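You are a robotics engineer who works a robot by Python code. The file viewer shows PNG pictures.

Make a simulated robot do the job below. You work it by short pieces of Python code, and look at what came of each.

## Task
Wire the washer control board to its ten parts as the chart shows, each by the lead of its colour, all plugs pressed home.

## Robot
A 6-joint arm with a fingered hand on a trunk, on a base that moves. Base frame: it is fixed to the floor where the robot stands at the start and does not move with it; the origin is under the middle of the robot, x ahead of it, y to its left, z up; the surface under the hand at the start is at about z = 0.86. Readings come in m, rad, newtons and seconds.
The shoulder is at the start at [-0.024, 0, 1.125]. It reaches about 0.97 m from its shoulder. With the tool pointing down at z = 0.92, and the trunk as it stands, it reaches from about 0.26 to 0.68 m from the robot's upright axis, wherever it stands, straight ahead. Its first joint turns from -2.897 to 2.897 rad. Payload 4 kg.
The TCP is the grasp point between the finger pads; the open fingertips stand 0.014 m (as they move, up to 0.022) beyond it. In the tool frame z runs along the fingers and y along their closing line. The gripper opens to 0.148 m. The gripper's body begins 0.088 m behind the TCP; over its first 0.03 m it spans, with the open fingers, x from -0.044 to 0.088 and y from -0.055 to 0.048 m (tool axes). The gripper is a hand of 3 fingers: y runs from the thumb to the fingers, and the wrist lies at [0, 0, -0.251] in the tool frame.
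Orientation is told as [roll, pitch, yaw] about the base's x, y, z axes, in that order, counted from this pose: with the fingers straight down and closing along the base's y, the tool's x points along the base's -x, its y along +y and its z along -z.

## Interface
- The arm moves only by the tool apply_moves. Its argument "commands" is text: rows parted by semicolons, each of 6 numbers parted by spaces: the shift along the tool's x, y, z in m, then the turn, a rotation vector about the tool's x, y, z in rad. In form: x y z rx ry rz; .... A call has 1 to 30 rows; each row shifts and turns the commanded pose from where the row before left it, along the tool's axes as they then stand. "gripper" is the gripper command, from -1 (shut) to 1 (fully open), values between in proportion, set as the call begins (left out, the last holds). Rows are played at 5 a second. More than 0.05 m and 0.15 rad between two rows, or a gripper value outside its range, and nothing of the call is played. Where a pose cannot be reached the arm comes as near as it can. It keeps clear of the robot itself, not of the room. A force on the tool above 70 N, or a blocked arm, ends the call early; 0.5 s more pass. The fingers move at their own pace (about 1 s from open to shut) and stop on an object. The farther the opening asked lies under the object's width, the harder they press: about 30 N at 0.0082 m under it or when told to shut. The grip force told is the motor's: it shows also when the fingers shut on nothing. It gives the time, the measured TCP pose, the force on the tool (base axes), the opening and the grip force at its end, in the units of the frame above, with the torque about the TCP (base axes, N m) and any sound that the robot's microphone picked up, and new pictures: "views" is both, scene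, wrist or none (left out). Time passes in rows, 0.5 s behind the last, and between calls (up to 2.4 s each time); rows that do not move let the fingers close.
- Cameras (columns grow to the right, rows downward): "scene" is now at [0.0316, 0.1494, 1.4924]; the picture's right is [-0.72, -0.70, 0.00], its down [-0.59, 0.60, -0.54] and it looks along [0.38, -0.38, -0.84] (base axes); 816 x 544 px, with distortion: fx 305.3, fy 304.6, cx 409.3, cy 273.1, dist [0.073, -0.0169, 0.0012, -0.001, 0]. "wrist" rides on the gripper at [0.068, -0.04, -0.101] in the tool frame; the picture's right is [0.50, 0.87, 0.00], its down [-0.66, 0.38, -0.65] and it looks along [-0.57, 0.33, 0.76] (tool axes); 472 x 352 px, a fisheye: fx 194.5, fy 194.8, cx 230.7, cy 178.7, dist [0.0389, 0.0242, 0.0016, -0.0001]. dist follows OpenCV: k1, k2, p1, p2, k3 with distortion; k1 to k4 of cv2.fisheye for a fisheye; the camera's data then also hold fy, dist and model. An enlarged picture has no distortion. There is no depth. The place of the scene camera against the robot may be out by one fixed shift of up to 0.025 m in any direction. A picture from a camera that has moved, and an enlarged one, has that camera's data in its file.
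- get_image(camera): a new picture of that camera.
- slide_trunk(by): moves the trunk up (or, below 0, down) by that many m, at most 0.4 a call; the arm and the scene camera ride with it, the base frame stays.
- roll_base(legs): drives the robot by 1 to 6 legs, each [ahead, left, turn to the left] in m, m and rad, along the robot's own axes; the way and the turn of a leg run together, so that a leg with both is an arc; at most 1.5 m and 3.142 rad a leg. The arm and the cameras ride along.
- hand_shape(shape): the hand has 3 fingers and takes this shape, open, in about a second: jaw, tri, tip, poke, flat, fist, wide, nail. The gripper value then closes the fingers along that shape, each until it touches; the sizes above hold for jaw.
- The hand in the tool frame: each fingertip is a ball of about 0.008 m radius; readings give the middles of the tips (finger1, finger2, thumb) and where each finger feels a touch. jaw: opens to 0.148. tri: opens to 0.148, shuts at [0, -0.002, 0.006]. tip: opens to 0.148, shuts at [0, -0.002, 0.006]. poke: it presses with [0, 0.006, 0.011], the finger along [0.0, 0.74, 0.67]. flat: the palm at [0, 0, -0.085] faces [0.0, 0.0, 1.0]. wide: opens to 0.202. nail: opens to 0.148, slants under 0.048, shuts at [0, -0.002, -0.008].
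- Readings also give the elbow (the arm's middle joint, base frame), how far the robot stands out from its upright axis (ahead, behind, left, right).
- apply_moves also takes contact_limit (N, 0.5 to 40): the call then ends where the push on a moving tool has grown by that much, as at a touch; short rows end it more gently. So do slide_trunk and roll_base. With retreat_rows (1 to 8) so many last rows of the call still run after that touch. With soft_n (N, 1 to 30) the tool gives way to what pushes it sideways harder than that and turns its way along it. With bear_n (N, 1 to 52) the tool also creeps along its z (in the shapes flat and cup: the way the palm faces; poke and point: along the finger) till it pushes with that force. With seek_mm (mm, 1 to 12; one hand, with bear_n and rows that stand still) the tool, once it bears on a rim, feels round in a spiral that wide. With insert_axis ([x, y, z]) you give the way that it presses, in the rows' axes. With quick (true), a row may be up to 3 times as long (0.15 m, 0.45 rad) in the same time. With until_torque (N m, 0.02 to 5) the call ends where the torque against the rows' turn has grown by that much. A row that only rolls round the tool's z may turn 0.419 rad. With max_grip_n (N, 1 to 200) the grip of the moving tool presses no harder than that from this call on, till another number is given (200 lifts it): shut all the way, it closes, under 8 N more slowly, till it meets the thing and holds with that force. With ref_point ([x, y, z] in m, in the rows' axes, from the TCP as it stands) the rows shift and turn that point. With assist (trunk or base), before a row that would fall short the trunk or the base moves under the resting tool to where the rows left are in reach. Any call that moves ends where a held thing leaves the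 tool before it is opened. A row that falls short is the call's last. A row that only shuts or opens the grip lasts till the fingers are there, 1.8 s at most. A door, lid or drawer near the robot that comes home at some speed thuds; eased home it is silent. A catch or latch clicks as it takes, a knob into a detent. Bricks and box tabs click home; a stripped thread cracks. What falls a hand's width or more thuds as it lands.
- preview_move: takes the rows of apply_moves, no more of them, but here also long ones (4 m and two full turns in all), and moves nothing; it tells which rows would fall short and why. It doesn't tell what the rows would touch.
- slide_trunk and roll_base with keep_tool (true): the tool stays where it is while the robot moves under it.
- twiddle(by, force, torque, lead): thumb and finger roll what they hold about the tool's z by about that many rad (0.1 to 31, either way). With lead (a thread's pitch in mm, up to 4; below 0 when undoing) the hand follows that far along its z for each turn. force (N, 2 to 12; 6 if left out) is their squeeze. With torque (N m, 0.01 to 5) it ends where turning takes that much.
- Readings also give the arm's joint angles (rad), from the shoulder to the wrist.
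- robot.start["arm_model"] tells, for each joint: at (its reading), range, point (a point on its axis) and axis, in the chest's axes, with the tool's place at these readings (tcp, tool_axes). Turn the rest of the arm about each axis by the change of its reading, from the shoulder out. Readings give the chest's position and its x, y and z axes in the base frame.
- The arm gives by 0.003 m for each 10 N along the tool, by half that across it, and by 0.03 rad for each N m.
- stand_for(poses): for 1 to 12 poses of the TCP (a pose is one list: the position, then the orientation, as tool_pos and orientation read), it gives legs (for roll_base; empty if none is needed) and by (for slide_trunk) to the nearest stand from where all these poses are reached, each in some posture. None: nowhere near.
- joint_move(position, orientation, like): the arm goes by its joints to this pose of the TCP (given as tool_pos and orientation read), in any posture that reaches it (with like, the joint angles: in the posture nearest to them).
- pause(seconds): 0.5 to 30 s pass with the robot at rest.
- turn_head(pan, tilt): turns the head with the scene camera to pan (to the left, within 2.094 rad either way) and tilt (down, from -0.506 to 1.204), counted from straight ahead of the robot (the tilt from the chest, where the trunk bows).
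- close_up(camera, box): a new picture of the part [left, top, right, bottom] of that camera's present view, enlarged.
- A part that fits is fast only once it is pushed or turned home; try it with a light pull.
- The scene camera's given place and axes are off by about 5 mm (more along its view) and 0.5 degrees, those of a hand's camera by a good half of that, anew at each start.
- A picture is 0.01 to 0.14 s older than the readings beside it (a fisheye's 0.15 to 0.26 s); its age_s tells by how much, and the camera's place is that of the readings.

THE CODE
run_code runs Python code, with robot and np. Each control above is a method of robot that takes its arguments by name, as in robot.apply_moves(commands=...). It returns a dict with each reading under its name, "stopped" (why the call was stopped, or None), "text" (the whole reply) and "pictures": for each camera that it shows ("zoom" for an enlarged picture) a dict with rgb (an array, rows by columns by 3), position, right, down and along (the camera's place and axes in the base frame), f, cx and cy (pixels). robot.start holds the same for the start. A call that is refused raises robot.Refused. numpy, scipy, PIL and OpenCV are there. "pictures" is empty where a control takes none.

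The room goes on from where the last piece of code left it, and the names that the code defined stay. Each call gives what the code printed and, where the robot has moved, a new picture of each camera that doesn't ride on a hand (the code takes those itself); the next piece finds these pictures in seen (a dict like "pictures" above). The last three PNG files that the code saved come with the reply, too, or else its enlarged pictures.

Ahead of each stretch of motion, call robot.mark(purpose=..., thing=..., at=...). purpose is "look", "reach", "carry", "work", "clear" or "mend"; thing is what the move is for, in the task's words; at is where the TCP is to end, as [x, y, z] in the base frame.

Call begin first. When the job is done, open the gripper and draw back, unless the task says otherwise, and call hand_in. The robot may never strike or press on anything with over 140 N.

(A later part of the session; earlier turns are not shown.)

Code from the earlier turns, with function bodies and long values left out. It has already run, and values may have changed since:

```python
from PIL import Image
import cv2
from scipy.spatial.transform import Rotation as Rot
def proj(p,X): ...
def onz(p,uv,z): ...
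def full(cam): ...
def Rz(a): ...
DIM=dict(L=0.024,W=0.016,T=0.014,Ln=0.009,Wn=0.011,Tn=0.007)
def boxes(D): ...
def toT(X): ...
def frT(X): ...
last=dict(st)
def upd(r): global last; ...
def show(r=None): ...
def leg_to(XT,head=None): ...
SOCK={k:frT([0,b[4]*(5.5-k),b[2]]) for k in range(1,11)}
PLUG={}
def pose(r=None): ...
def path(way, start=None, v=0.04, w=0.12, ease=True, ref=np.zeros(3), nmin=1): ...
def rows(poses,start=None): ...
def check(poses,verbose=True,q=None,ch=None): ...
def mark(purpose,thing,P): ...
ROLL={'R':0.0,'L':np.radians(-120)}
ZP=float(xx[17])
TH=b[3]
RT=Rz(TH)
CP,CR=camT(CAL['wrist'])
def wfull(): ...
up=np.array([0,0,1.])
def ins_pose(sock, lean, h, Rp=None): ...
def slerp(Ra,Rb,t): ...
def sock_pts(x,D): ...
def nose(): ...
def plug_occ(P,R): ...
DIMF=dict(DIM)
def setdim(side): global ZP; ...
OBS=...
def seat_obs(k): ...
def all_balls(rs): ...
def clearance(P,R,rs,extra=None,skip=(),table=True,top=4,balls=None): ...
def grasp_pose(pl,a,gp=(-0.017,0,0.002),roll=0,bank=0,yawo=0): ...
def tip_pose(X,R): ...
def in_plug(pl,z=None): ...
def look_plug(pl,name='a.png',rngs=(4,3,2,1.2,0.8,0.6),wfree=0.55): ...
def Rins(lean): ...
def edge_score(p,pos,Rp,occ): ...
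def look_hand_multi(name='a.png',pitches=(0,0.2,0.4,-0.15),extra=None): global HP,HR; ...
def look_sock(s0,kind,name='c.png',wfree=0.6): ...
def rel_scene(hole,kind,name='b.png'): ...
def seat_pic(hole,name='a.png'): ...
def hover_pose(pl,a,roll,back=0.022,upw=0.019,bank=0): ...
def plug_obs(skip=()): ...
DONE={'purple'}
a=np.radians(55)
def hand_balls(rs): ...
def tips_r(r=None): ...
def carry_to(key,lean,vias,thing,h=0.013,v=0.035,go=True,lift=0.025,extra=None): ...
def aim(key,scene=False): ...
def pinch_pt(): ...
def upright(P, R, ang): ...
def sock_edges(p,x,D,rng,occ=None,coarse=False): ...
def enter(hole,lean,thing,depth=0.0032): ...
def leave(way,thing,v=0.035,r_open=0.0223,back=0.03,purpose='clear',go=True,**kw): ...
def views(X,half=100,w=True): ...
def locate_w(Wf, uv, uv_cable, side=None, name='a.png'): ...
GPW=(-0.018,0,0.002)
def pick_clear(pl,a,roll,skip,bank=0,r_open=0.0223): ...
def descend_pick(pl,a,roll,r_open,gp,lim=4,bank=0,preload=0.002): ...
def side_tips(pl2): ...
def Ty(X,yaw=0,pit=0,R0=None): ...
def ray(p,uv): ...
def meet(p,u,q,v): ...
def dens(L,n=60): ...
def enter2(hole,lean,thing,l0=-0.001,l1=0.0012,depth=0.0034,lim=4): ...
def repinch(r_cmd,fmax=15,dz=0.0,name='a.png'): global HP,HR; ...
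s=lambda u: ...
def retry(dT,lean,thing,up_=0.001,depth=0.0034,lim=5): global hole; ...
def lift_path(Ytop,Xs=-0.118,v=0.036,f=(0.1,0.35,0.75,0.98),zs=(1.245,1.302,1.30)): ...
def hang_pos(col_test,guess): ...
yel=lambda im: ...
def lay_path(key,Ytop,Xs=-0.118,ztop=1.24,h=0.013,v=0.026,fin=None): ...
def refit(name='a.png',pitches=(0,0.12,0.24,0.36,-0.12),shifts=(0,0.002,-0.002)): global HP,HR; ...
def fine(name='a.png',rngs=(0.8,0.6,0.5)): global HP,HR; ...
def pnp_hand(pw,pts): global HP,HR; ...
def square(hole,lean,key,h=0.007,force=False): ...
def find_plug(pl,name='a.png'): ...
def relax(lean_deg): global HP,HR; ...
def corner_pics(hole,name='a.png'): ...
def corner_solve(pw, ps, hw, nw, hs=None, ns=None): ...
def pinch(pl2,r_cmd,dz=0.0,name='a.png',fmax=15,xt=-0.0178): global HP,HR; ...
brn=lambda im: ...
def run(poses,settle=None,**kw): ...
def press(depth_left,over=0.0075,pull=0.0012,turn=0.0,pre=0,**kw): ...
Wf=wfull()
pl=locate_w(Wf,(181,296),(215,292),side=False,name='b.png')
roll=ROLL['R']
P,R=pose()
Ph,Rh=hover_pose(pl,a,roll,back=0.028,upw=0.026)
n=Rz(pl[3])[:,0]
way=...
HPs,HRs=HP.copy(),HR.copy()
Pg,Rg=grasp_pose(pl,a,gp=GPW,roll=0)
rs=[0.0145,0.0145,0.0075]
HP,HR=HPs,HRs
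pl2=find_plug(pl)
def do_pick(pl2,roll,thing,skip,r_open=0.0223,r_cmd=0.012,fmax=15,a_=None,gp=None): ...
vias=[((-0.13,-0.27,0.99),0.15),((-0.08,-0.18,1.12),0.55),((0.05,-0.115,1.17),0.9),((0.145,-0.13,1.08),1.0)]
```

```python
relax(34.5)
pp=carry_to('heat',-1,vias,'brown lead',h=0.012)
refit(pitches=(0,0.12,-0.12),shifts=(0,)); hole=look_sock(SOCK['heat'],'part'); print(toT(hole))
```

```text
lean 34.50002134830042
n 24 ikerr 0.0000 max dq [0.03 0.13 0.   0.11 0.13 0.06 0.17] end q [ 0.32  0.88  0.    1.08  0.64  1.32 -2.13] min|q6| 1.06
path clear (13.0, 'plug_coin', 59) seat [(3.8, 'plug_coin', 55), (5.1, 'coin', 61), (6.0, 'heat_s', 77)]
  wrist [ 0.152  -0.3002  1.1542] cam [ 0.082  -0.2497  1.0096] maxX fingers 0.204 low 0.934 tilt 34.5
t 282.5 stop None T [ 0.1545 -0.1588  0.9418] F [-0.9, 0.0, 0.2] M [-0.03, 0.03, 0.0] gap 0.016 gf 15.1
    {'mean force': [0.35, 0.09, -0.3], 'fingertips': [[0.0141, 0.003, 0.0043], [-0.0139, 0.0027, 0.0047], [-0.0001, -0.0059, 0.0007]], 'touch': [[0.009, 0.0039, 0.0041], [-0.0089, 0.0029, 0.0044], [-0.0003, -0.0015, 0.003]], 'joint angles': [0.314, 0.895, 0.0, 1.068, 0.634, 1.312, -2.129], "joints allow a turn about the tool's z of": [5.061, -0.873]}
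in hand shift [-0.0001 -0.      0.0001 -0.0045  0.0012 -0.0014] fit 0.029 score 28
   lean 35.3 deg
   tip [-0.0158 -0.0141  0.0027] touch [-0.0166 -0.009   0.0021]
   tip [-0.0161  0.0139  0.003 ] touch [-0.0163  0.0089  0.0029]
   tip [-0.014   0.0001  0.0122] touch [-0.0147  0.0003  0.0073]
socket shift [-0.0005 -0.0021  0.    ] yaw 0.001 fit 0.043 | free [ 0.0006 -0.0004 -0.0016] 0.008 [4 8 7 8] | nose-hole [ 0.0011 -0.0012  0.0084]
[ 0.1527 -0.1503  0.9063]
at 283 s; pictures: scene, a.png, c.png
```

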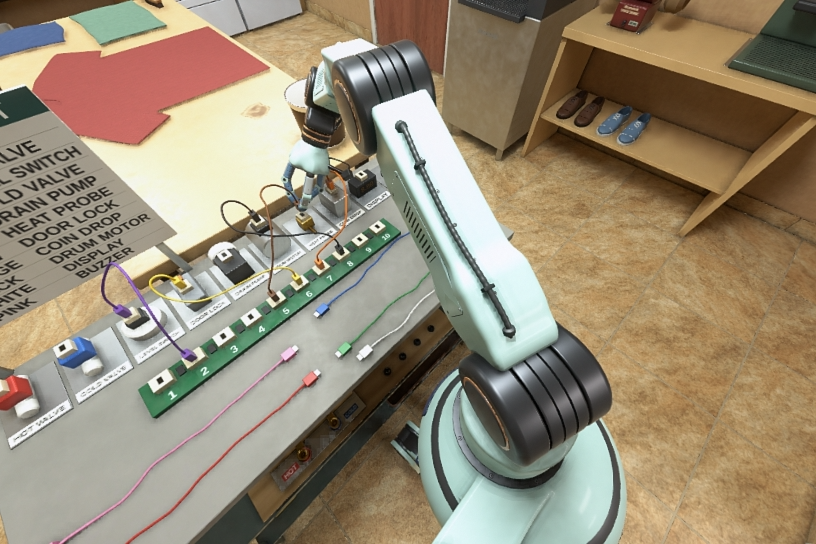

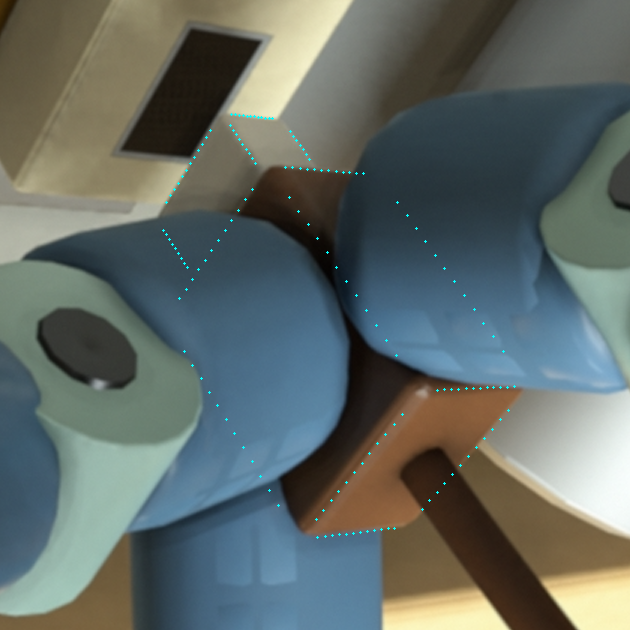

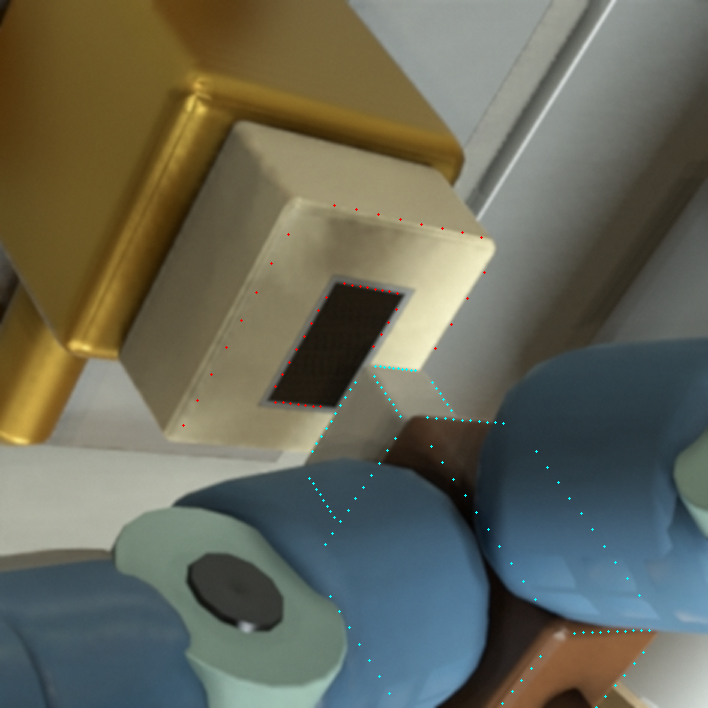

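```python
h2=rel_scene(hole,'part'); print((h2-hole)@RT); P,R=pose(); print(Rot.from_matrix(ins_pose(hole,-1,0)[1]@R.T).magnitude())
```

```text
scene fits 0.08 0.07 wrist [ 0.0011 -0.0012  0.0084] joint [ 0.0008 -0.0016  0.0088] scene resid [ 0.      0.0001 -0.    ]
[ 0.0003  0.0004 -0.0004]
0.030451978897979716
at 283 s; pictures: b.png
```

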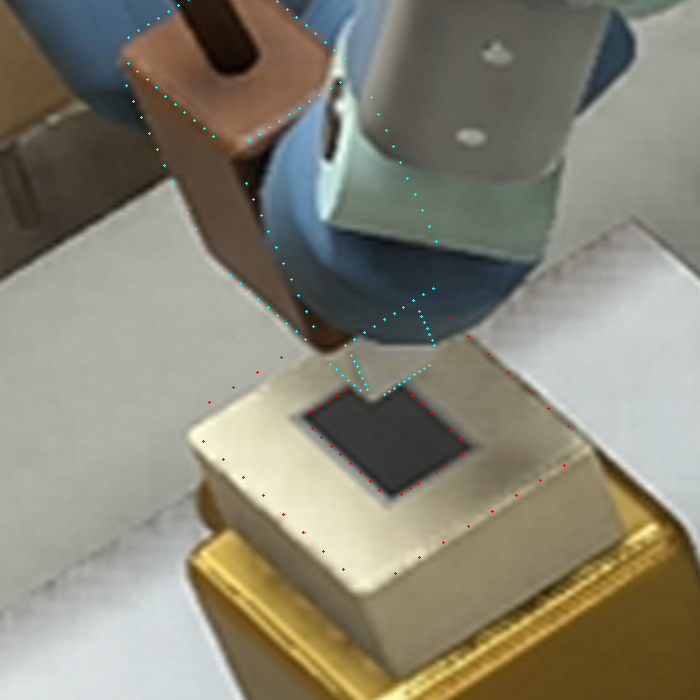

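```python
hole=h2; enter2(hole,-1,'brown lead',l0=-0.0001,l1=0.0003,depth=0.0032,lim=3.5)
```

```text
t 285.0 stop None T [ 0.1523 -0.1564  0.9317] F [0.4, 0.4, 2.9] M [-0.03, 0.01, -0.02] gap 0.0147 gf 15.0
    {'mean force': [0.01, -0.25, 2.53], 'fingertips': [[0.0141, 0.003, 0.0043], [-0.0139, 0.0027, 0.0047], [-0.0009, -0.0045, 0.0009]], 'touch': [[0.0092, 0.0031, 0.0045], [-0.0086, 0.0033, 0.0039], [-0.0001, -0.0014, 0.004]], 'joint angles': [0.319, 0.888, 0.0, 1.124, 0.67, 1.267, -2.175], "joints allow a turn about the tool's z of": [5.061, -0.698]}
nose-hole [-0.0007  0.0013 -0.0012] rows 11
at 285 s; pictures: scene, a.png
```

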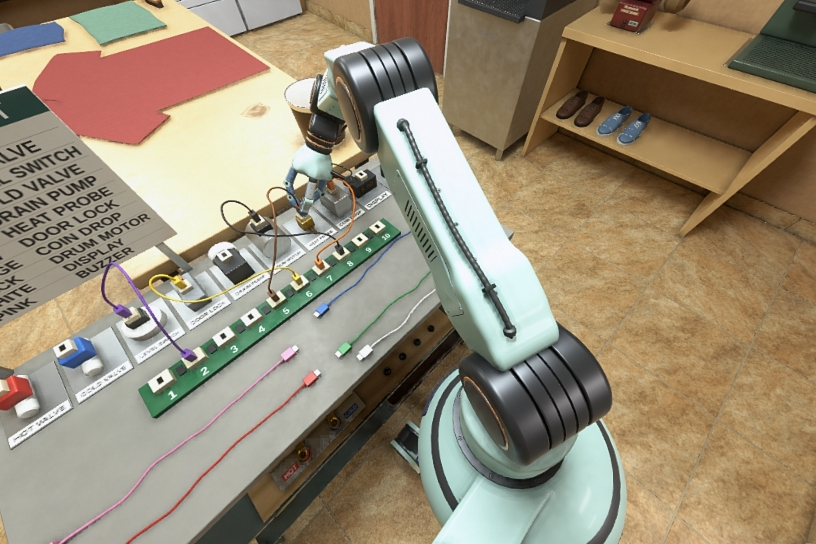

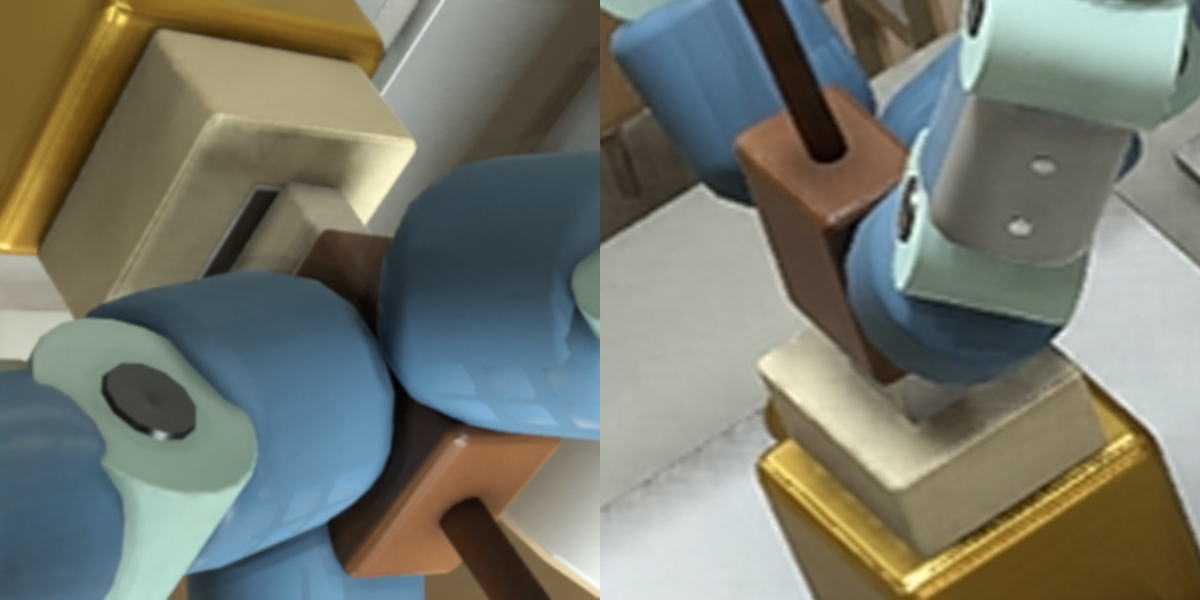

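```python
pw,ps=corner_pics(hole)
```

```text
at 285 s; pictures: a.png
```

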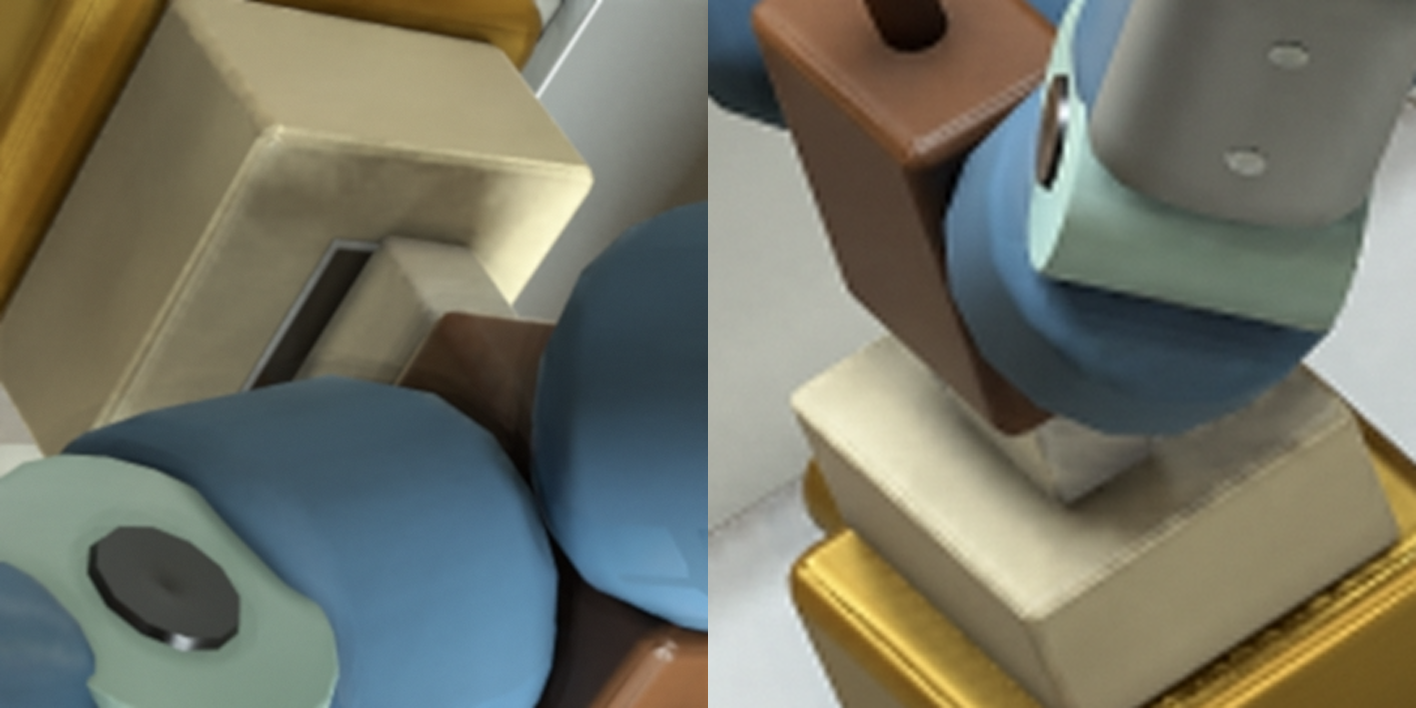

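```python
A=onz(pw,np.array([[339,247],[250,388],[373,252],[298,378]])/1.5,hole[2]); B_=onz(pw,np.array([[386,238],[467,246]])/1.5,hole[2]-0.0006); print(((np.r_[A,B_]-A[0])@RT*1000).round(1))
```

```text
[[ 0.   0.   0. ]
 [10.3 -0.1  0. ]
 [ 0.1  2.5  0. ]
 [ 9.4  2.8  0. ]
 [-0.4  3.4 -0.6]
 [-0.5  9.5 -0.6]]
at 285 s; pictures: none, as the robot has not moved
```

```python
retry([0.0014,-0.002],-1,'brown lead',up_=0.0016,depth=0.0024)
```

```text
t 286.8 stop None T [ 0.1522 -0.1577  0.9309] F [0.1, 0.8, 4.4] M [-0.1, -0.01, 0.04] gap 0.0146 gf 14.7
    {'mean force': [-0.7, 0.94, 3.92], 'fingertips': [[0.0141, 0.003, 0.0043], [-0.0139, 0.0027, 0.0047], [-0.0009, -0.0045, 0.0009]], 'touch': [[0.0095, 0.0032, 0.0043], [-0.0095, 0.0037, 0.0046], [-0.0002, 0.0003, 0.0046]], 'joint angles': [0.321, 0.899, 0.0, 1.108, 0.668, 1.272, -2.171], "joints allow a turn about the tool's z of": [5.061, -0.698]}
[-0.0015  0.0006 -0.0008]
at 287 s; pictures: scene, a.png
```

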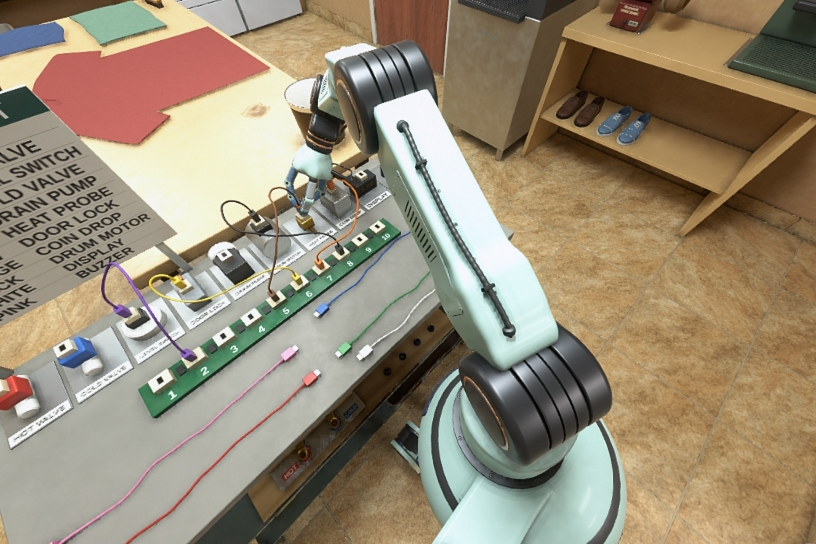

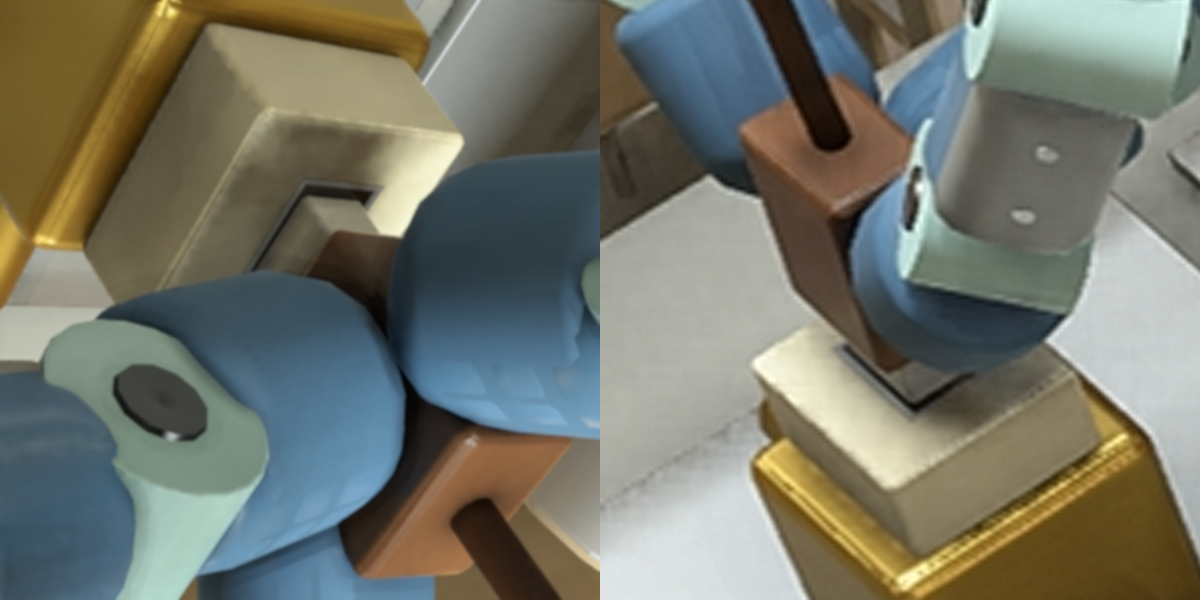

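```python
r=press(0.0044,over=0.008,pull=0.002,turn=np.radians(8)); seat_pic(hole)
P,R=pose()
for ro in (0.0185,0.0223): print(ro,clearance(P,R,[ro]*3,top=3))
```

```text
t 289.2 stop None T [ 0.1524 -0.1596  0.9261] F [2.0, 1.4, -3.7] M [0.03, -0.02, 0.02] gap 0.0134 gf 14.7
    {'mean force': [2.04, 1.74, -4.13], 'fingertips': [[0.0147, 0.0044, 0.0054], [-0.0143, 0.0042, 0.0053], [0.0003, -0.0045, 0.002]], 'touch': [[0.009, 0.0045, 0.0046], [-0.0088, 0.0044, 0.0046], [0.0, 0.0011, 0.0048]], 'joint angles': [0.279, 0.848, 0.0, 1.169, 0.555, 1.168, -2.107], "joints allow a turn about the tool's z of": [5.061, -0.873], 'heard': 'snap'}
sunk [ 0.0002 -0.0018 -0.0048]
0.0185 [(3.7, 'heat_s', 77), (7.0, 'plug_coin', 57), (7.4, 'coin_s', 61)]
0.0223 [(4.8, 'coin_s', 61), (5.5, 'coin', 64), (5.5, 'plug_coin', 57)]
at 289 s; pictures: scene, a.png
```

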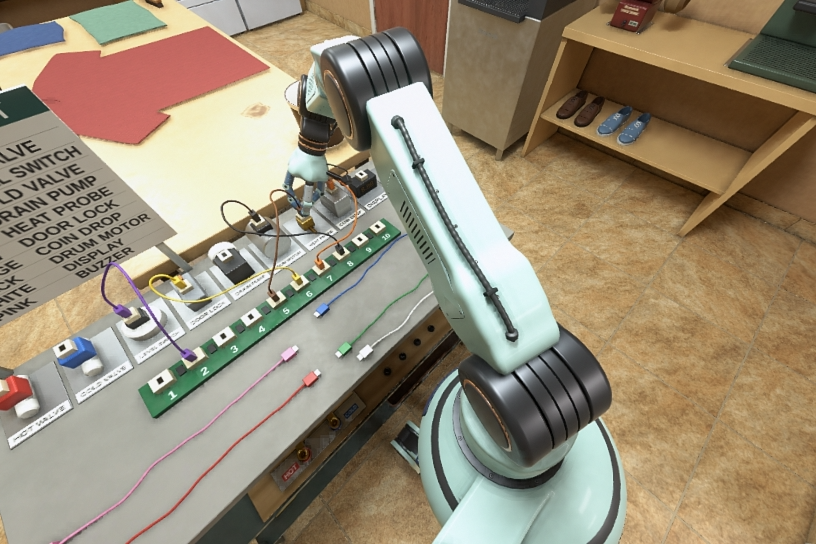

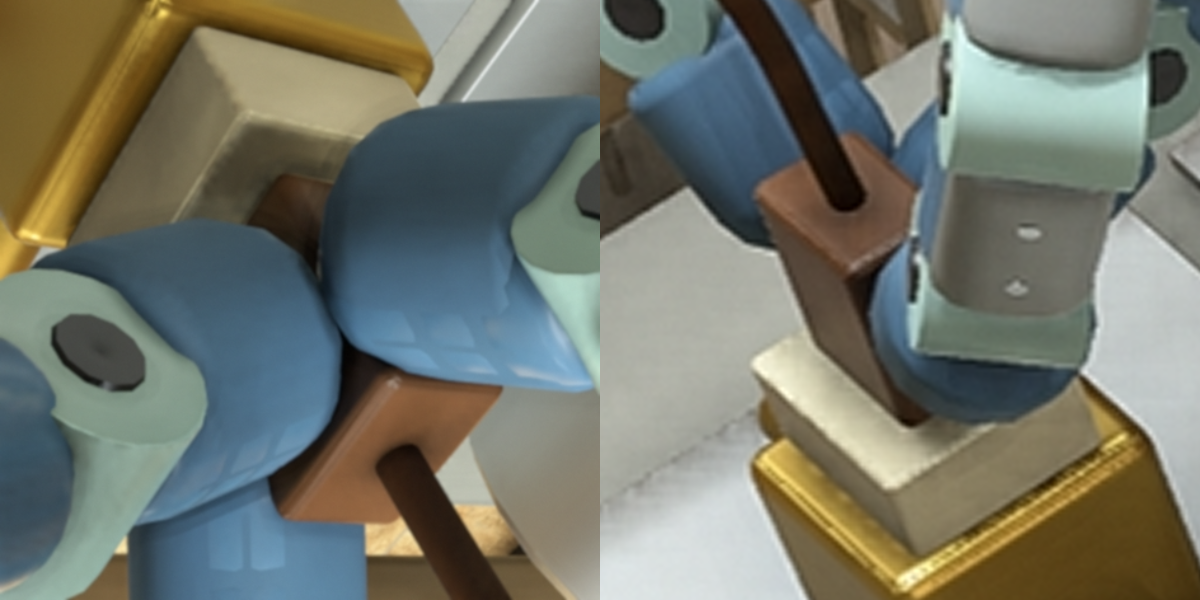

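```python
DONE.add('brown'); seat_obs('heat'); setdim(False)
HP_R,HR_R=np.array([0.0,-0.005,0.0203]),grasp_pose(np.r_[0,0,0,0.],a,roll=0)[1].T
HP_L,HR_L=np.array([0.0003,-0.0003,0.021]),grasp_pose(np.r_[0,0,0,0.],np.radians(57),roll=ROLL['L'])[1].T
for k,v in PLUG.items():
    if k[0] in DONE: continue
    print(k,toT(v[:3]).round(3),round(v[3]-TH,2),[pick_clear(v,a,ROLL[r_],[k])[:2] for r_ in 'RL'], pick_clear(v,a,0,[k],r_open=0.0195)[:1])
HPs,HRs=HP.copy(),HR.copy()
for key in ('drain','display','buzzer',4,9,10):
  for nm,(HP,HR,rs) in {'R':(HP_R,HR_R,[0.0145,0.0145,0.006]),'L':(HP_L,HR_L,[0.004,0.015,0.0155])}.items():
    for lean in (-1,1):
        Pi,Ri=ins_pose(SOCK[key],lean,-0.003); c=[x for x in clearance(Pi,Ri,rs,top=4) if x[1] not in (str(key)+'_s',key,'s%s'%key)]
        print(key,nm,lean,[(x[0],x[1]) for x in c[:3]],'cam',toT(Pi+Ri@CP).round(2))
HP,HR=HPs,HRs
```

```text
('blue', 'L') [-0.085 -0.017  0.867] 1.66 [[(-9.0, 'board', 16), (10.5, 's7', 9)], [(-9.0, 'board', 42), (10.5, 's7', 35)]] [(-6.7, 'board', 16)]
('green', 'L') [-0.191  0.004  0.867] 1.6 [[(np.float64(-11.9), 'whiteL', 0), (np.float64(46.9), 'blueL', 0)], [(np.float64(-11.9), 'whiteL', 0), (np.float64(46.9), 'blueL', 0)]] [(np.float64(-11.0), 'whiteL', 0)]
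('pink', 'L') [-0.123  0.495  0.867] 1.58 [[(np.float64(19.3), 'redL', 0), (82.7, 'board', 79)], [(np.float64(19.3), 'redL', 0), (82.7, 'board', 81)]] [(np.float64(21.0), 'redL', 0)]
('pink', 'R') [-0.118  0.066  0.867] -1.56 [[(19.4, 'board', 35), (np.float64(24.3), 'redR', 0)], [(19.4, 'board', 61), (np.float64(24.3), 'redR', 0)]] [(21.1, 'board', 35)]
('red', 'L') [-0.191  0.494  0.867] 1.57 [[(np.float64(20.4), 'pinkL', 0), (129.2, 'board', 79)], [(np.float64(20.4), 'pinkL', 0), (129.2, 'board', 81)]] [(np.float64(22.0), 'pinkL', 0)]
('red', 'R') [-0.191  0.064  0.867] -1.57 [[(np.float64(23.4), 'pinkR', 0), (np.float64(47.4), 'greenL', 0)], [(np.float64(23.4), 'pinkR', 0), (np.float64(47.4), 'greenL', 0)]] [(np.float64(25.3), 'pinkR', 0)]
('white', 'L') [-0.228 -0.023  0.867] 1.56 [[(np.float64(14.4), 'greenL', 0), (np.float64(78.0), 'redR', 0)], [(np.float64(14.4), 'greenL', 0), (np.float64(78.0), 'redR', 0)]] [(np.float64(14.7), 'greenL', 0)]
('blue', 'R') [-0.042 -0.444  0.867] -1.46 [[(40.3, 'board', 80), (42.6, 's10', 80)], [(40.3, 'board', 82), (42.6, 's10', 82)]] [(40.3, 'board', 80)]
('green', 'R') [-0.177 -0.425  0.867] -1.53 [[(np.float64(24.3), 'whiteR', 0), (np.float64(87.7), 'blueR', 0)], [(np.float64(24.3), 'whiteR', 0), (np.float64(87.7), 'blueR', 0)]] [(np.float64(25.6), 'whiteR', 0)]
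('white', 'R') [-0.231 -0.453  0.867] -1.58 [[(np.float64(-2.0), 'greenR', 0), (np.float64(126.7), 'blueR', 0)], [(np.float64(-2.0), 'greenR', 0), (np.float64(126.7), 'blueR', 0)]] [(np.float64(-0.3), 'greenR', 0)]
drain R -1 [(-2.0, 'drum'), (1.6, 'plug_drum'), (9.7, 'drum_s')] cam [ 0.08 -0.05  1.01]
drain R 1 [(-21.2, 'chart'), (4.8, 'poleR')] cam [0.22 0.15 1.01]
drain L -1 [(-2.0, 'drum'), (0.7, 'plug_drum'), (8.8, 'drum_s')] cam [ 0.22 -0.05  1.01]
drain L 1 [(12.4, 'chart'), (31.2, 'plug_door')] cam [0.08 0.15 1.01]
display R -1 [(44.6, 'buzzer_s'), (51.5, 'buzzer')] cam [ 0.08 -0.45  1.01]
display R 1 [(15.2, 'plug_coin'), (23.6, 'coin_s')] cam [ 0.22 -0.25  1.01]
display L -1 [(44.6, 'buzzer_s'), (51.1, 'buzzer')] cam [ 0.22 -0.45  1.01]
display L 1 [(14.2, 'plug_coin'), (22.9, 'coin_s')] cam [ 0.08 -0.25  1.01]
buzzer R -1 [(52.8, 'plates'), (55.1, 'table')] cam [ 0.08 -0.55  0.99]
buzzer R 1 [(23.5, 'display'), (24.5, 'display_s')] cam [ 0.22 -0.35  0.99]
buzzer L -1 [(52.2, 'plates'), (54.5, 'table')] cam [ 0.22 -0.55  1.  ]
buzzer L 1 [(23.2, 'display'), (23.9, 'display_s')] cam [ 0.08 -0.35  1.  ]
4 R -1 [(-1.9, 'plug_5'), (14.2, 's5'), (19.8, 'c4')] cam [-0.07 -0.01  0.97]
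4 R 1 [(14.2, 's3'), (19.8, 'c3'), (22.6, 'board')] cam [0.07 0.19 0.97]
4 L -1 [(-2.4, 'plug_5'), (13.4, 's5'), (19.2, 'c4')] cam [ 0.07 -0.01  0.97]
4 L 1 [(13.4, 's3'), (19.2, 'c3'), (21.9, 'board')] cam [-0.07  0.19  0.97]
9 R -1 [(14.2, 's10'), (19.8, 'c9'), (22.6, 'board')] cam [-0.07 -0.31  0.97]
9 R 1 [(-1.9, 'plug_8'), (14.2, 's8'), (19.8, 'c8')] cam [ 0.07 -0.11  0.97]
9 L -1 [(13.4, 's10'), (19.2, 'c9'), (21.9, 'board')] cam [ 0.07 -0.31  0.97]
9 L 1 [(-2.4, 'plug_8'), (13.4, 's8'), (19.2, 'c8')] cam [-0.07 -0.11  0.97]
10 R -1 [(22.6, 'board'), (32.3, 'c9'), (34.9, 'table')] cam [-0.07 -0.37  0.97]
10 R 1 [(14.2, 's9'), (19.8, 'c9'), (22.6, 'board')] cam [ 0.07 -0.17  0.97]
10 L -1 [(21.9, 'board'), (32.7, 'c9'), (34.2, 'table')] cam [ 0.07 -0.37  0.97]
10 L 1 [(13.4, 's9'), (19.2, 'c9'), (21.9, 'board')] cam [-0.07 -0.17  0.97]
at 289 s; pictures: none, as the robot has not moved
```

```python
def pick_clear2(pl,a,roll,skip,yawo=0,bank=0,r_open=0.0223,dy=0):
    P,R=grasp_pose(pl,a,gp=np.array(GPW)+[0,dy,0],roll=roll,bank=bank,yawo=yawo); P=P+up*0.0015; B=all_balls([r_open]*3); C=P+B[:,:3]@R.T; out=clearance(P,R,None,balls=B,table=False,top=2)
    for k,v in PLUG.items():
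        if k in skip or k[0] in DONE: continue
        L_=(C-v[:3])@Rz(v[3]); d=(1,0)
        for lo,hi in boxes(DIMF): q=np.maximum(lo-L_,L_-hi); dd=np.linalg.norm(np.maximum(q,0),axis=1)+np.minimum(q.max(1),0)-B[:,3]; d=min(d,(dd.min(),int(dd.argmin())))
        out.append((round(float(d[0])*1000,1),k[0]+k[1],d[1]))
    return sorted(out)[:3]
pl=PLUG[('white','R')]
for yo in (0,0.06,0.12,-0.06):
    print(yo,pick_clear2(pl,a,0,[('white','R')],yawo=yo,r_open=0.021)[:1],pick_clear2(pl,np.radians(52),0,[('white','R')],yawo=yo,r_open=0.021)[:1])
for X,Y,yw in [(-0.125,-0.10,2.4),(-0.14,-0.12,2.45),(-0.15,-0.15,2.55),(-0.16,-0.18,2.65),(-0.14,-0.12,2.8),(-0.14,-0.12,2.1),(-0.165,-0.14,2.5)]:
    q=np.r_[frT([X,Y,ZP]),yw+TH]; print(X,Y,yw,round(np.hypot(X-0.153,Y+0.35),3),pick_clear2(q,a,0,[('white','R'),('white','L')]))
```

```text
0 [(-1.3, 'greenR', 39)] [(-0.0, 'greenR', 40)]
0.06 [(0.9, 'greenR', 40)] [(1.5, 'greenR', 40)]
0.12 [(2.8, 'greenR', 40)] [(3.3, 'greenR', 40)]
-0.06 [(-2.7, 'greenR', 39)] [(-1.3, 'greenR', 40)]
-0.125 -0.1 2.4 0.374 [(0.4, 'board', 9), (5.5, 'plug_8', 78), (48.0, 'blueL', 24)]
-0.14 -0.12 2.45 0.372 [(7.5, 'board', 9), (18.6, 'plug_8', 78), (66.6, 'blueL', 18)]
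-0.15 -0.15 2.55 0.363 [(15.5, 'board', 8), (31.9, 's9', 78), (92.2, 'blueL', 18)]
-0.16 -0.18 2.65 0.356 [(23.6, 'board', 7), (35.5, 's9', 78), (118.6, 'blueL', 18)]
-0.14 -0.12 2.8 0.372 [(5.9, 'plug_8', 78), (9.2, 'board', 9), (50.0, 'blueL', 18)]
-0.14 -0.12 2.1 0.372 [(13.9, 'board', 9), (42.6, 's8', 6), (78.5, 'blueL', 25)]
-0.165 -0.14 2.5 0.381 [(28.5, 'board', 7), (43.1, 'plug_8', 78), (87.3, 'blueL', 18)]
at 289 s; pictures: none, as the robot has not moved
```

```python
pl=PLUG[('white','R')].copy(); roll=0.0; YO=0.09
Pg,Rg=grasp_pose(pl,a,gp=GPW,roll=roll,yawo=YO); Ph,Rh=Pg-Rz(pl[3])[:,0]*0.022+up*0.021,Rg; P,R=pose()
way=[(P+up*0.09+RT[:,1]*0.003,R),(frT([0.10,-0.20,1.14]),slerp(R,Rh,0.15)),(frT([-0.05,-0.30,1.15]),slerp(R,Rh,0.45)),(frT([-0.19,-0.375,1.03]),slerp(R,Rh,0.85)),(Ph+up*0.03-Rz(pl[3])[:,0]*0.006,Rh),(Ph,Rh)]
pp=leave(way,'white lead',go=False,v=0.04,r_open=0.021,back=0.008); r=robot.preview_move(commands='; '.join(rows(pp)[:30])); print(r['text'][:200])
B=all_balls([0.021]*3); print([clearance(P_,R_,None,top=1,balls=B)[0][:2] for P_,R_ in pp[:5]])
if 'would fall short' not in r:
    pp=leave(way,'white lead',purpose='reach',v=0.04,r_open=0.021,back=0.008); pl2=find_plug(pl)
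```

```text
n 22 ikerr 0.0223 max dq [0.03 0.2  0.   0.16 0.38 0.14 0.4 ] end q [ 0.42  0.57  0.    2.57 -2.12  0.97  0.14] min|q6| 0.62
path clear (18.9, 'table', 25)
would fall short: row 19, 20, 21 (row 19: joint 3 at its end (1 is at the shoulder); short by 0.026 m and 0.052 rad; no clear posture reaches the last pose from here; it does with the base 0.0 m ahead
[(0.2, 'plug_heat'), (3.1, 'plug_heat'), (21.7, 'plug_coin'), (55.8, 'plug_heat'), (87.9, 'plug_coin')]
at 289 s; pictures: scene
```

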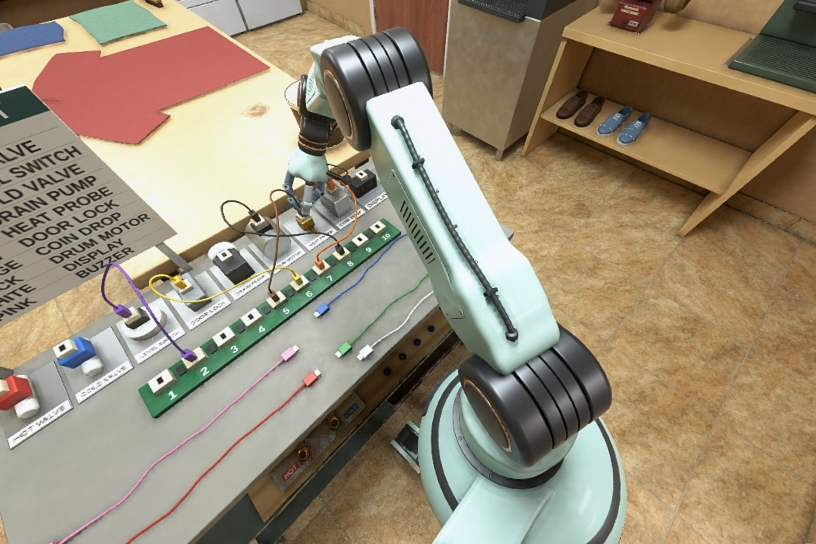

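```python
base=toT(np.r_[last['robot x, y, heading'][:2],0]); print(base)
def sim(stand,segs,q=None):
    sh=RT@np.r_[np.array(stand)-base[:2],0]; q=np.array(last['joint angles']) if q is None else q; cur=None
    for nm,pp in segs:
        Q,e=check([(P_-sh,R_) for P_,R_ in pp],verbose=False,q=q); q=Q[-1]; print('%-10s err %.4f dq %.2f min|q6| %.2f max q4 %.2f'%(nm,e,abs(np.diff(Q,axis=0)).max(),abs(Q[:,5]).min(),Q[:,3].max()),q.round(2))
    return q
HPs,HRs=HP.copy(),HR.copy(); HP,HR=HP_R,HR_R
for S1 in ((-0.48,-0.39),(-0.5,-0.37)):
    sh=RT@np.r_[np.array(S1)-base[:2],0]; P,R=pose()
    mid=(frT([-0.165,-0.395,1.13]),slerp(R,Rh,0.75))
    p1=path([(P+up*0.09+sh,R),(frT([0.06,-0.14,1.16])+sh,slerp(R,Rh,0.25)),mid],start=(P+sh,R))
    p2=path([(Ph+up*0.04,Rh),(Ph,Rh),(Pg,Rg)],start=mid)
    Pi,Ri=ins_pose(SOCK['display'],-1,0.012)
    wv=[((-0.215,-0.40,0.98),0.08),((-0.17,-0.335,1.115),0.3),((-0.09,-0.33,1.155),0.5),((0.03,-0.36,1.11),0.8),((0.13,-0.358,1.03),1.0)]
    p3=path([(Pg+up*0.025,Rg)]+[(frT(X),slerp(Rg,Ri,t)) for X,t in wv]+[(Pi,Ri)],start=(Pg,Rg))
    q=np.r_[frT([-0.152,-0.148,ZP]),2.5+TH]; Pf,Rf=grasp_pose(q,a,gp=GPW,roll=0)
    p4=path([(Pi+up*0.08,Ri),(frT([-0.02,-0.3,1.1]),slerp(Ri,Rf,0.5)),(Pf+up*0.05,Rf),(Pf,Rf)],start=(Pi,Ri))
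    P9,R9=ins_pose(SOCK[9],-1,0.012)
    p5=path([(Pf+up*0.05,Rf),(frT([-0.09,-0.19,1.0]),slerp(Rf,R9,0.6)),(P9,R9)],start=(Pf,Rf))
    print(S1); sim(S1,[('leave',p1),('pick',p2),('display',p3),('free',p4),('9',p5)])
HP,HR=HPs,HRs
```

```text
[-0.4497 -0.1049  0.    ]
(-0.48, -0.39)
leave      err 0.0000 dq 0.16 min|q6| 1.17 max q4 2.14 [-0.42 -0.1   0.    2.14 -0.65  1.28 -0.91]
pick       err 0.0000 dq 0.17 min|q6| 1.00 max q4 2.46 [-0.52  0.64  0.    2.45 -1.18  1.    0.1 ]
display    err 0.0000 dq 0.16 min|q6| 1.00 max q4 2.48 [ 0.18  0.9   0.    1.01  0.65  1.29 -1.99]
free       err 0.0000 dq 0.15 min|q6| 1.29 max q4 1.66 [-0.19  0.85  0.    1.62  0.66  1.34  0.42]
9          err 0.0000 dq 0.19 min|q6| 0.82 max q4 1.86 [-0.05  0.56  0.    1.81  0.89  0.82 -2.2 ]
(-0.5, -0.37)
leave      err 0.0000 dq 0.15 min|q6| 1.17 max q4 2.11 [-0.34 -0.08  0.    2.11 -0.66  1.24 -0.97]
pick       err 0.0000 dq 0.17 min|q6| 1.00 max q4 2.44 [-0.44  0.64  0.    2.42 -1.24  1.    0.07]
display    err 0.0000 dq 0.17 min|q6| 1.00 max q4 2.45 [ 0.21  0.99  0.    0.82  0.64  1.38 -1.95]
free       err 0.0000 dq 0.14 min|q6| 1.38 max q4 1.59 [-0.15  0.88  0.    1.55  0.62  1.39  0.42]
9          err 0.0000 dq 0.18 min|q6| 0.87 max q4 1.79 [-0.01  0.6   0.    1.73  0.85  0.87 -2.18]
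at 289 s; pictures: none, as the robot has not moved
```

```python
S1=(-0.48,-0.39); sh=RT@np.r_[np.array(S1)-base[:2],0]; P,R=pose()
way=[(P+up*0.09+RT[:,1]*0.003,R),(frT([0.06,-0.14,1.16]),slerp(R,Rh,0.25)),(frT([-0.165,-0.395,1.13])-sh,slerp(R,Rh,0.75))]
pp=leave(way,'white lead',go=False,v=0.04,r_open=0.021,back=0.008); r=robot.preview_move(commands='; '.join(rows(pp)[:30])); print(r['text'][:200])
if 'would fall short' not in r:
    pp=leave(way,'heat probe plug',v=0.04,r_open=0.021,back=0.008,settle=0)
    Sf=full('scene'); Image.fromarray(cv2.resize(Sf['rgb'],None,fx=2,fy=2,interpolation=cv2.INTER_CUBIC)).save('a.png'); print(leg_to(S1))
```

```text
n 16 ikerr 0.0000 max dq [0.11 0.11 0.   0.12 0.14 0.06 0.16] end q [-0.42 -0.1   0.    2.14 -0.65  1.28 -0.91] min|q6| 1.17
path clear (53.6, 'plug_coin', 67)
every row is in reach
fingertips at the last pose, as now bent (base frame): [[0.402, -0.352, 1.126], [0.43, -0.358, 1.126], [0.415, -0.361, 1.134]]
n 16 ikerr 0.0000 max dq [0.11 0.11 0.   0.12 0.14 0.06 0.16] end q [-0.42 -0.1   0.    2.14 -0.65  1.28 -0.91] min|q6| 1.17
path clear (53.6, 'plug_coin', 67)
t 292.8 stop None T [-0.1323 -0.1096  1.1331] F [0.2, 0.4, -0.3] M [0.01, -0.03, 0.0] gap 0.0256 gf 0.0
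    {'fingertips': [[0.0177, 0.01, 0.0056], [-0.019, 0.01, 0.0063], [-0.0002, -0.0215, 0.0062]], 'joint angles': [-0.424, -0.098, 0.0, 2.131, -0.648, 1.283, -0.915], "joints allow a turn about the tool's z of": [3.84, -2.094]}
[-0.03148194111062918, -0.28500337239527573, -0.008176327880468293]
at 293 s; pictures: scene, a.png
```

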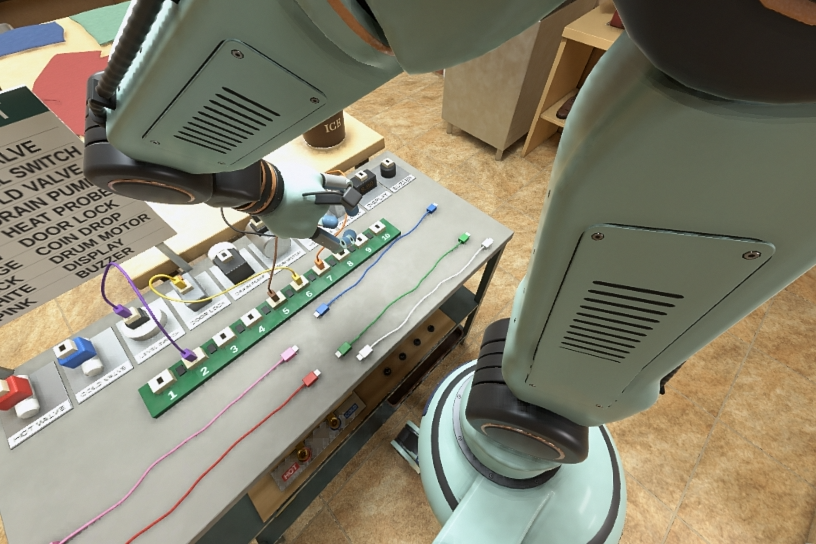

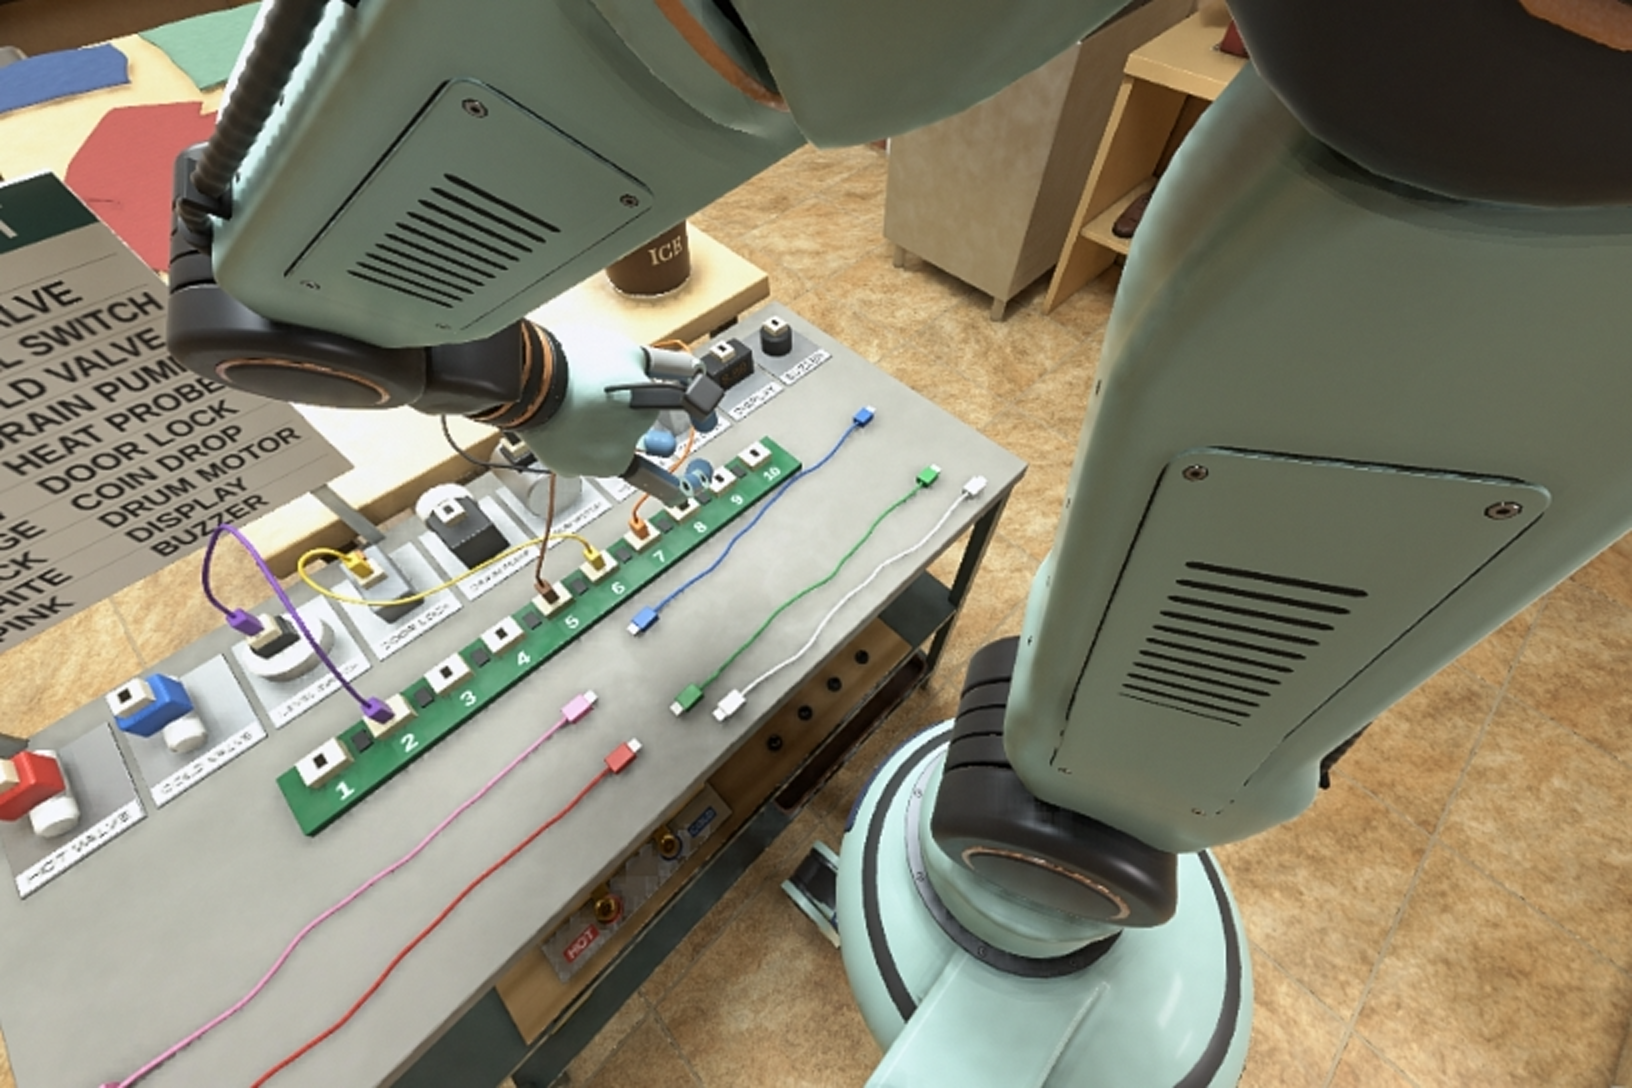

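```python
for nm,u,z in (('wheel tip',(783,885),0.05),('wheel2',(822,845),0.05),('leg foot',(922,695),0.0),('leg top',(990,515),0.84),('base rim',(838,870),0.25),('rail a',(700,900),0.15),('rail b',(520,1060),0.15)):
    print(nm,toT(onz(Sf,np.array(u)/2,z)[0]).round(3))
Wf=wfull(); Image.fromarray(cv2.resize(Wf['rgb'],None,fx=2,fy=2,interpolation=cv2.INTER_CUBIC)).save('a.png')
r=robot.close_up(camera='scene',box=[330,220,560,500]); Image.fromarray(r['pictures']['zoom']['rgb']).save('b.png')
```

```text
wheel tip [-0.3    0.025  0.05 ]
wheel2 [-0.305 -0.082  0.05 ]
leg foot [-0.243 -0.498  0.   ]
leg top [-0.251 -0.441  0.84 ]
base rim [-0.369 -0.056  0.25 ]
rail a [-0.215  0.151  0.15 ]
rail b [-0.178  0.493  0.15 ]
at 293 s; pictures: a.png, b.png
```

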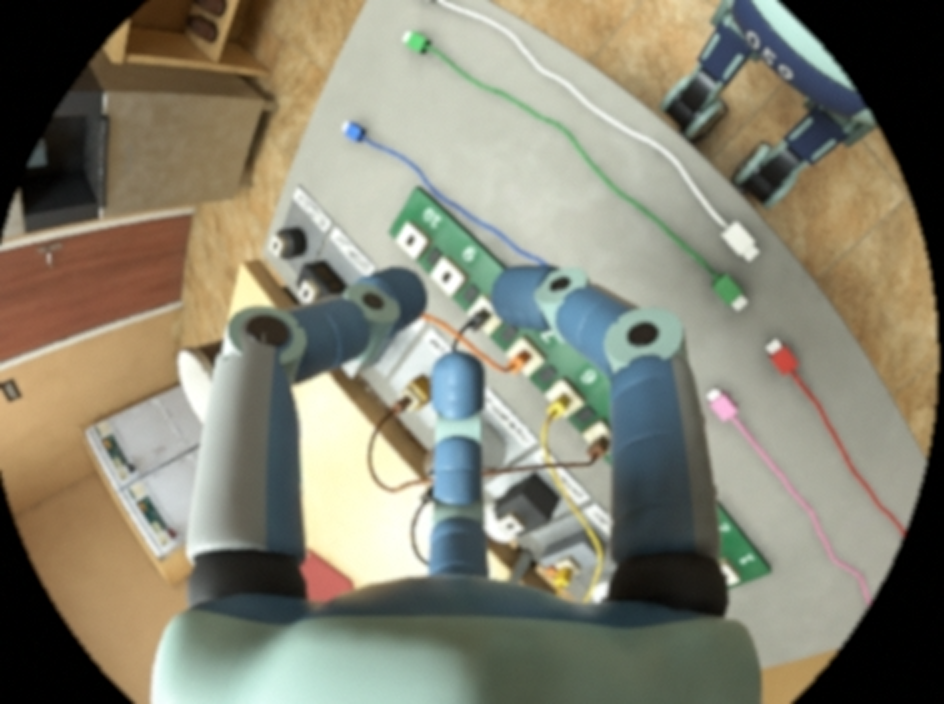

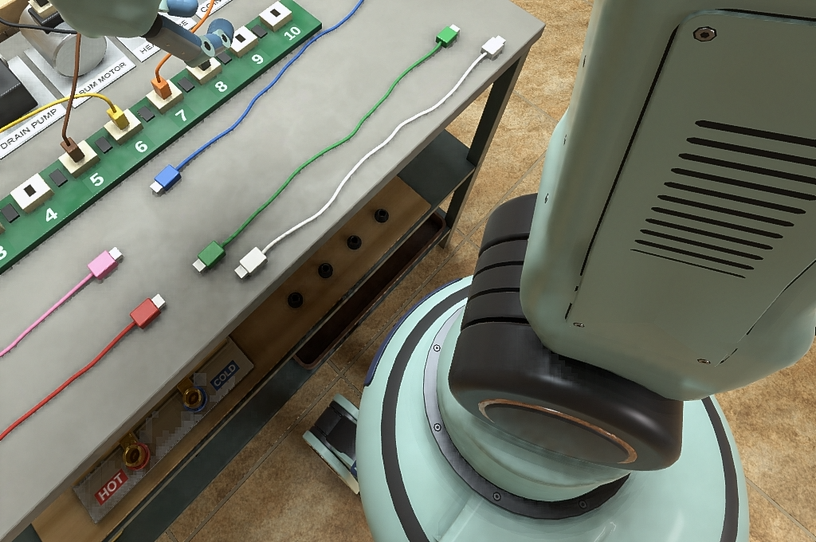

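```python
mark('reach','white lead',Pg)
r=upd(robot.roll_base(legs=[leg_to(S1)])); show(r); base=toT(np.r_[last['robot x, y, heading'][:2],0]); print(base,last['robot x, y, heading'][2]-TH)
Wf=wfull(); Image.fromarray(cv2.resize(Wf['rgb'],None,fx=2,fy=2,interpolation=cv2.INTER_CUBIC)).save('a.png')
print(proj(Wf,pl[:3])*2, proj(Wf,PLUG[('green','R')][:3])*2)
```

```text
t 299.8 stop stopped in leg 1: the robot was blocked (the scanner: something stands in the base's way); the commanded pose is now the measured one T [-0.1609 -0.3772  1.1327] F [0.0, 0.1, -0.8] M [-0.02, 0.02, 0.03] gap 0.0256 gf 0.0
    {'fingertips': [[0.0177, 0.01, 0.0056], [-0.019, 0.01, 0.0063], [-0.0002, -0.0215, 0.0062]], 'joint angles': [-0.421, -0.096, 0.0, 2.129, -0.644, 1.285, -0.918], 'stops so far': 1, 'stopped in leg 1': "the robot was blocked (the scanner: something stands in the base's way); the commanded pose is now the measured one"}
[-0.4811 -0.369   0.    ] 0.0021763278804682873
[[591.453  144.2529]] [[575.9971 207.5169]]
at 300 s; pictures: scene, a.png
```

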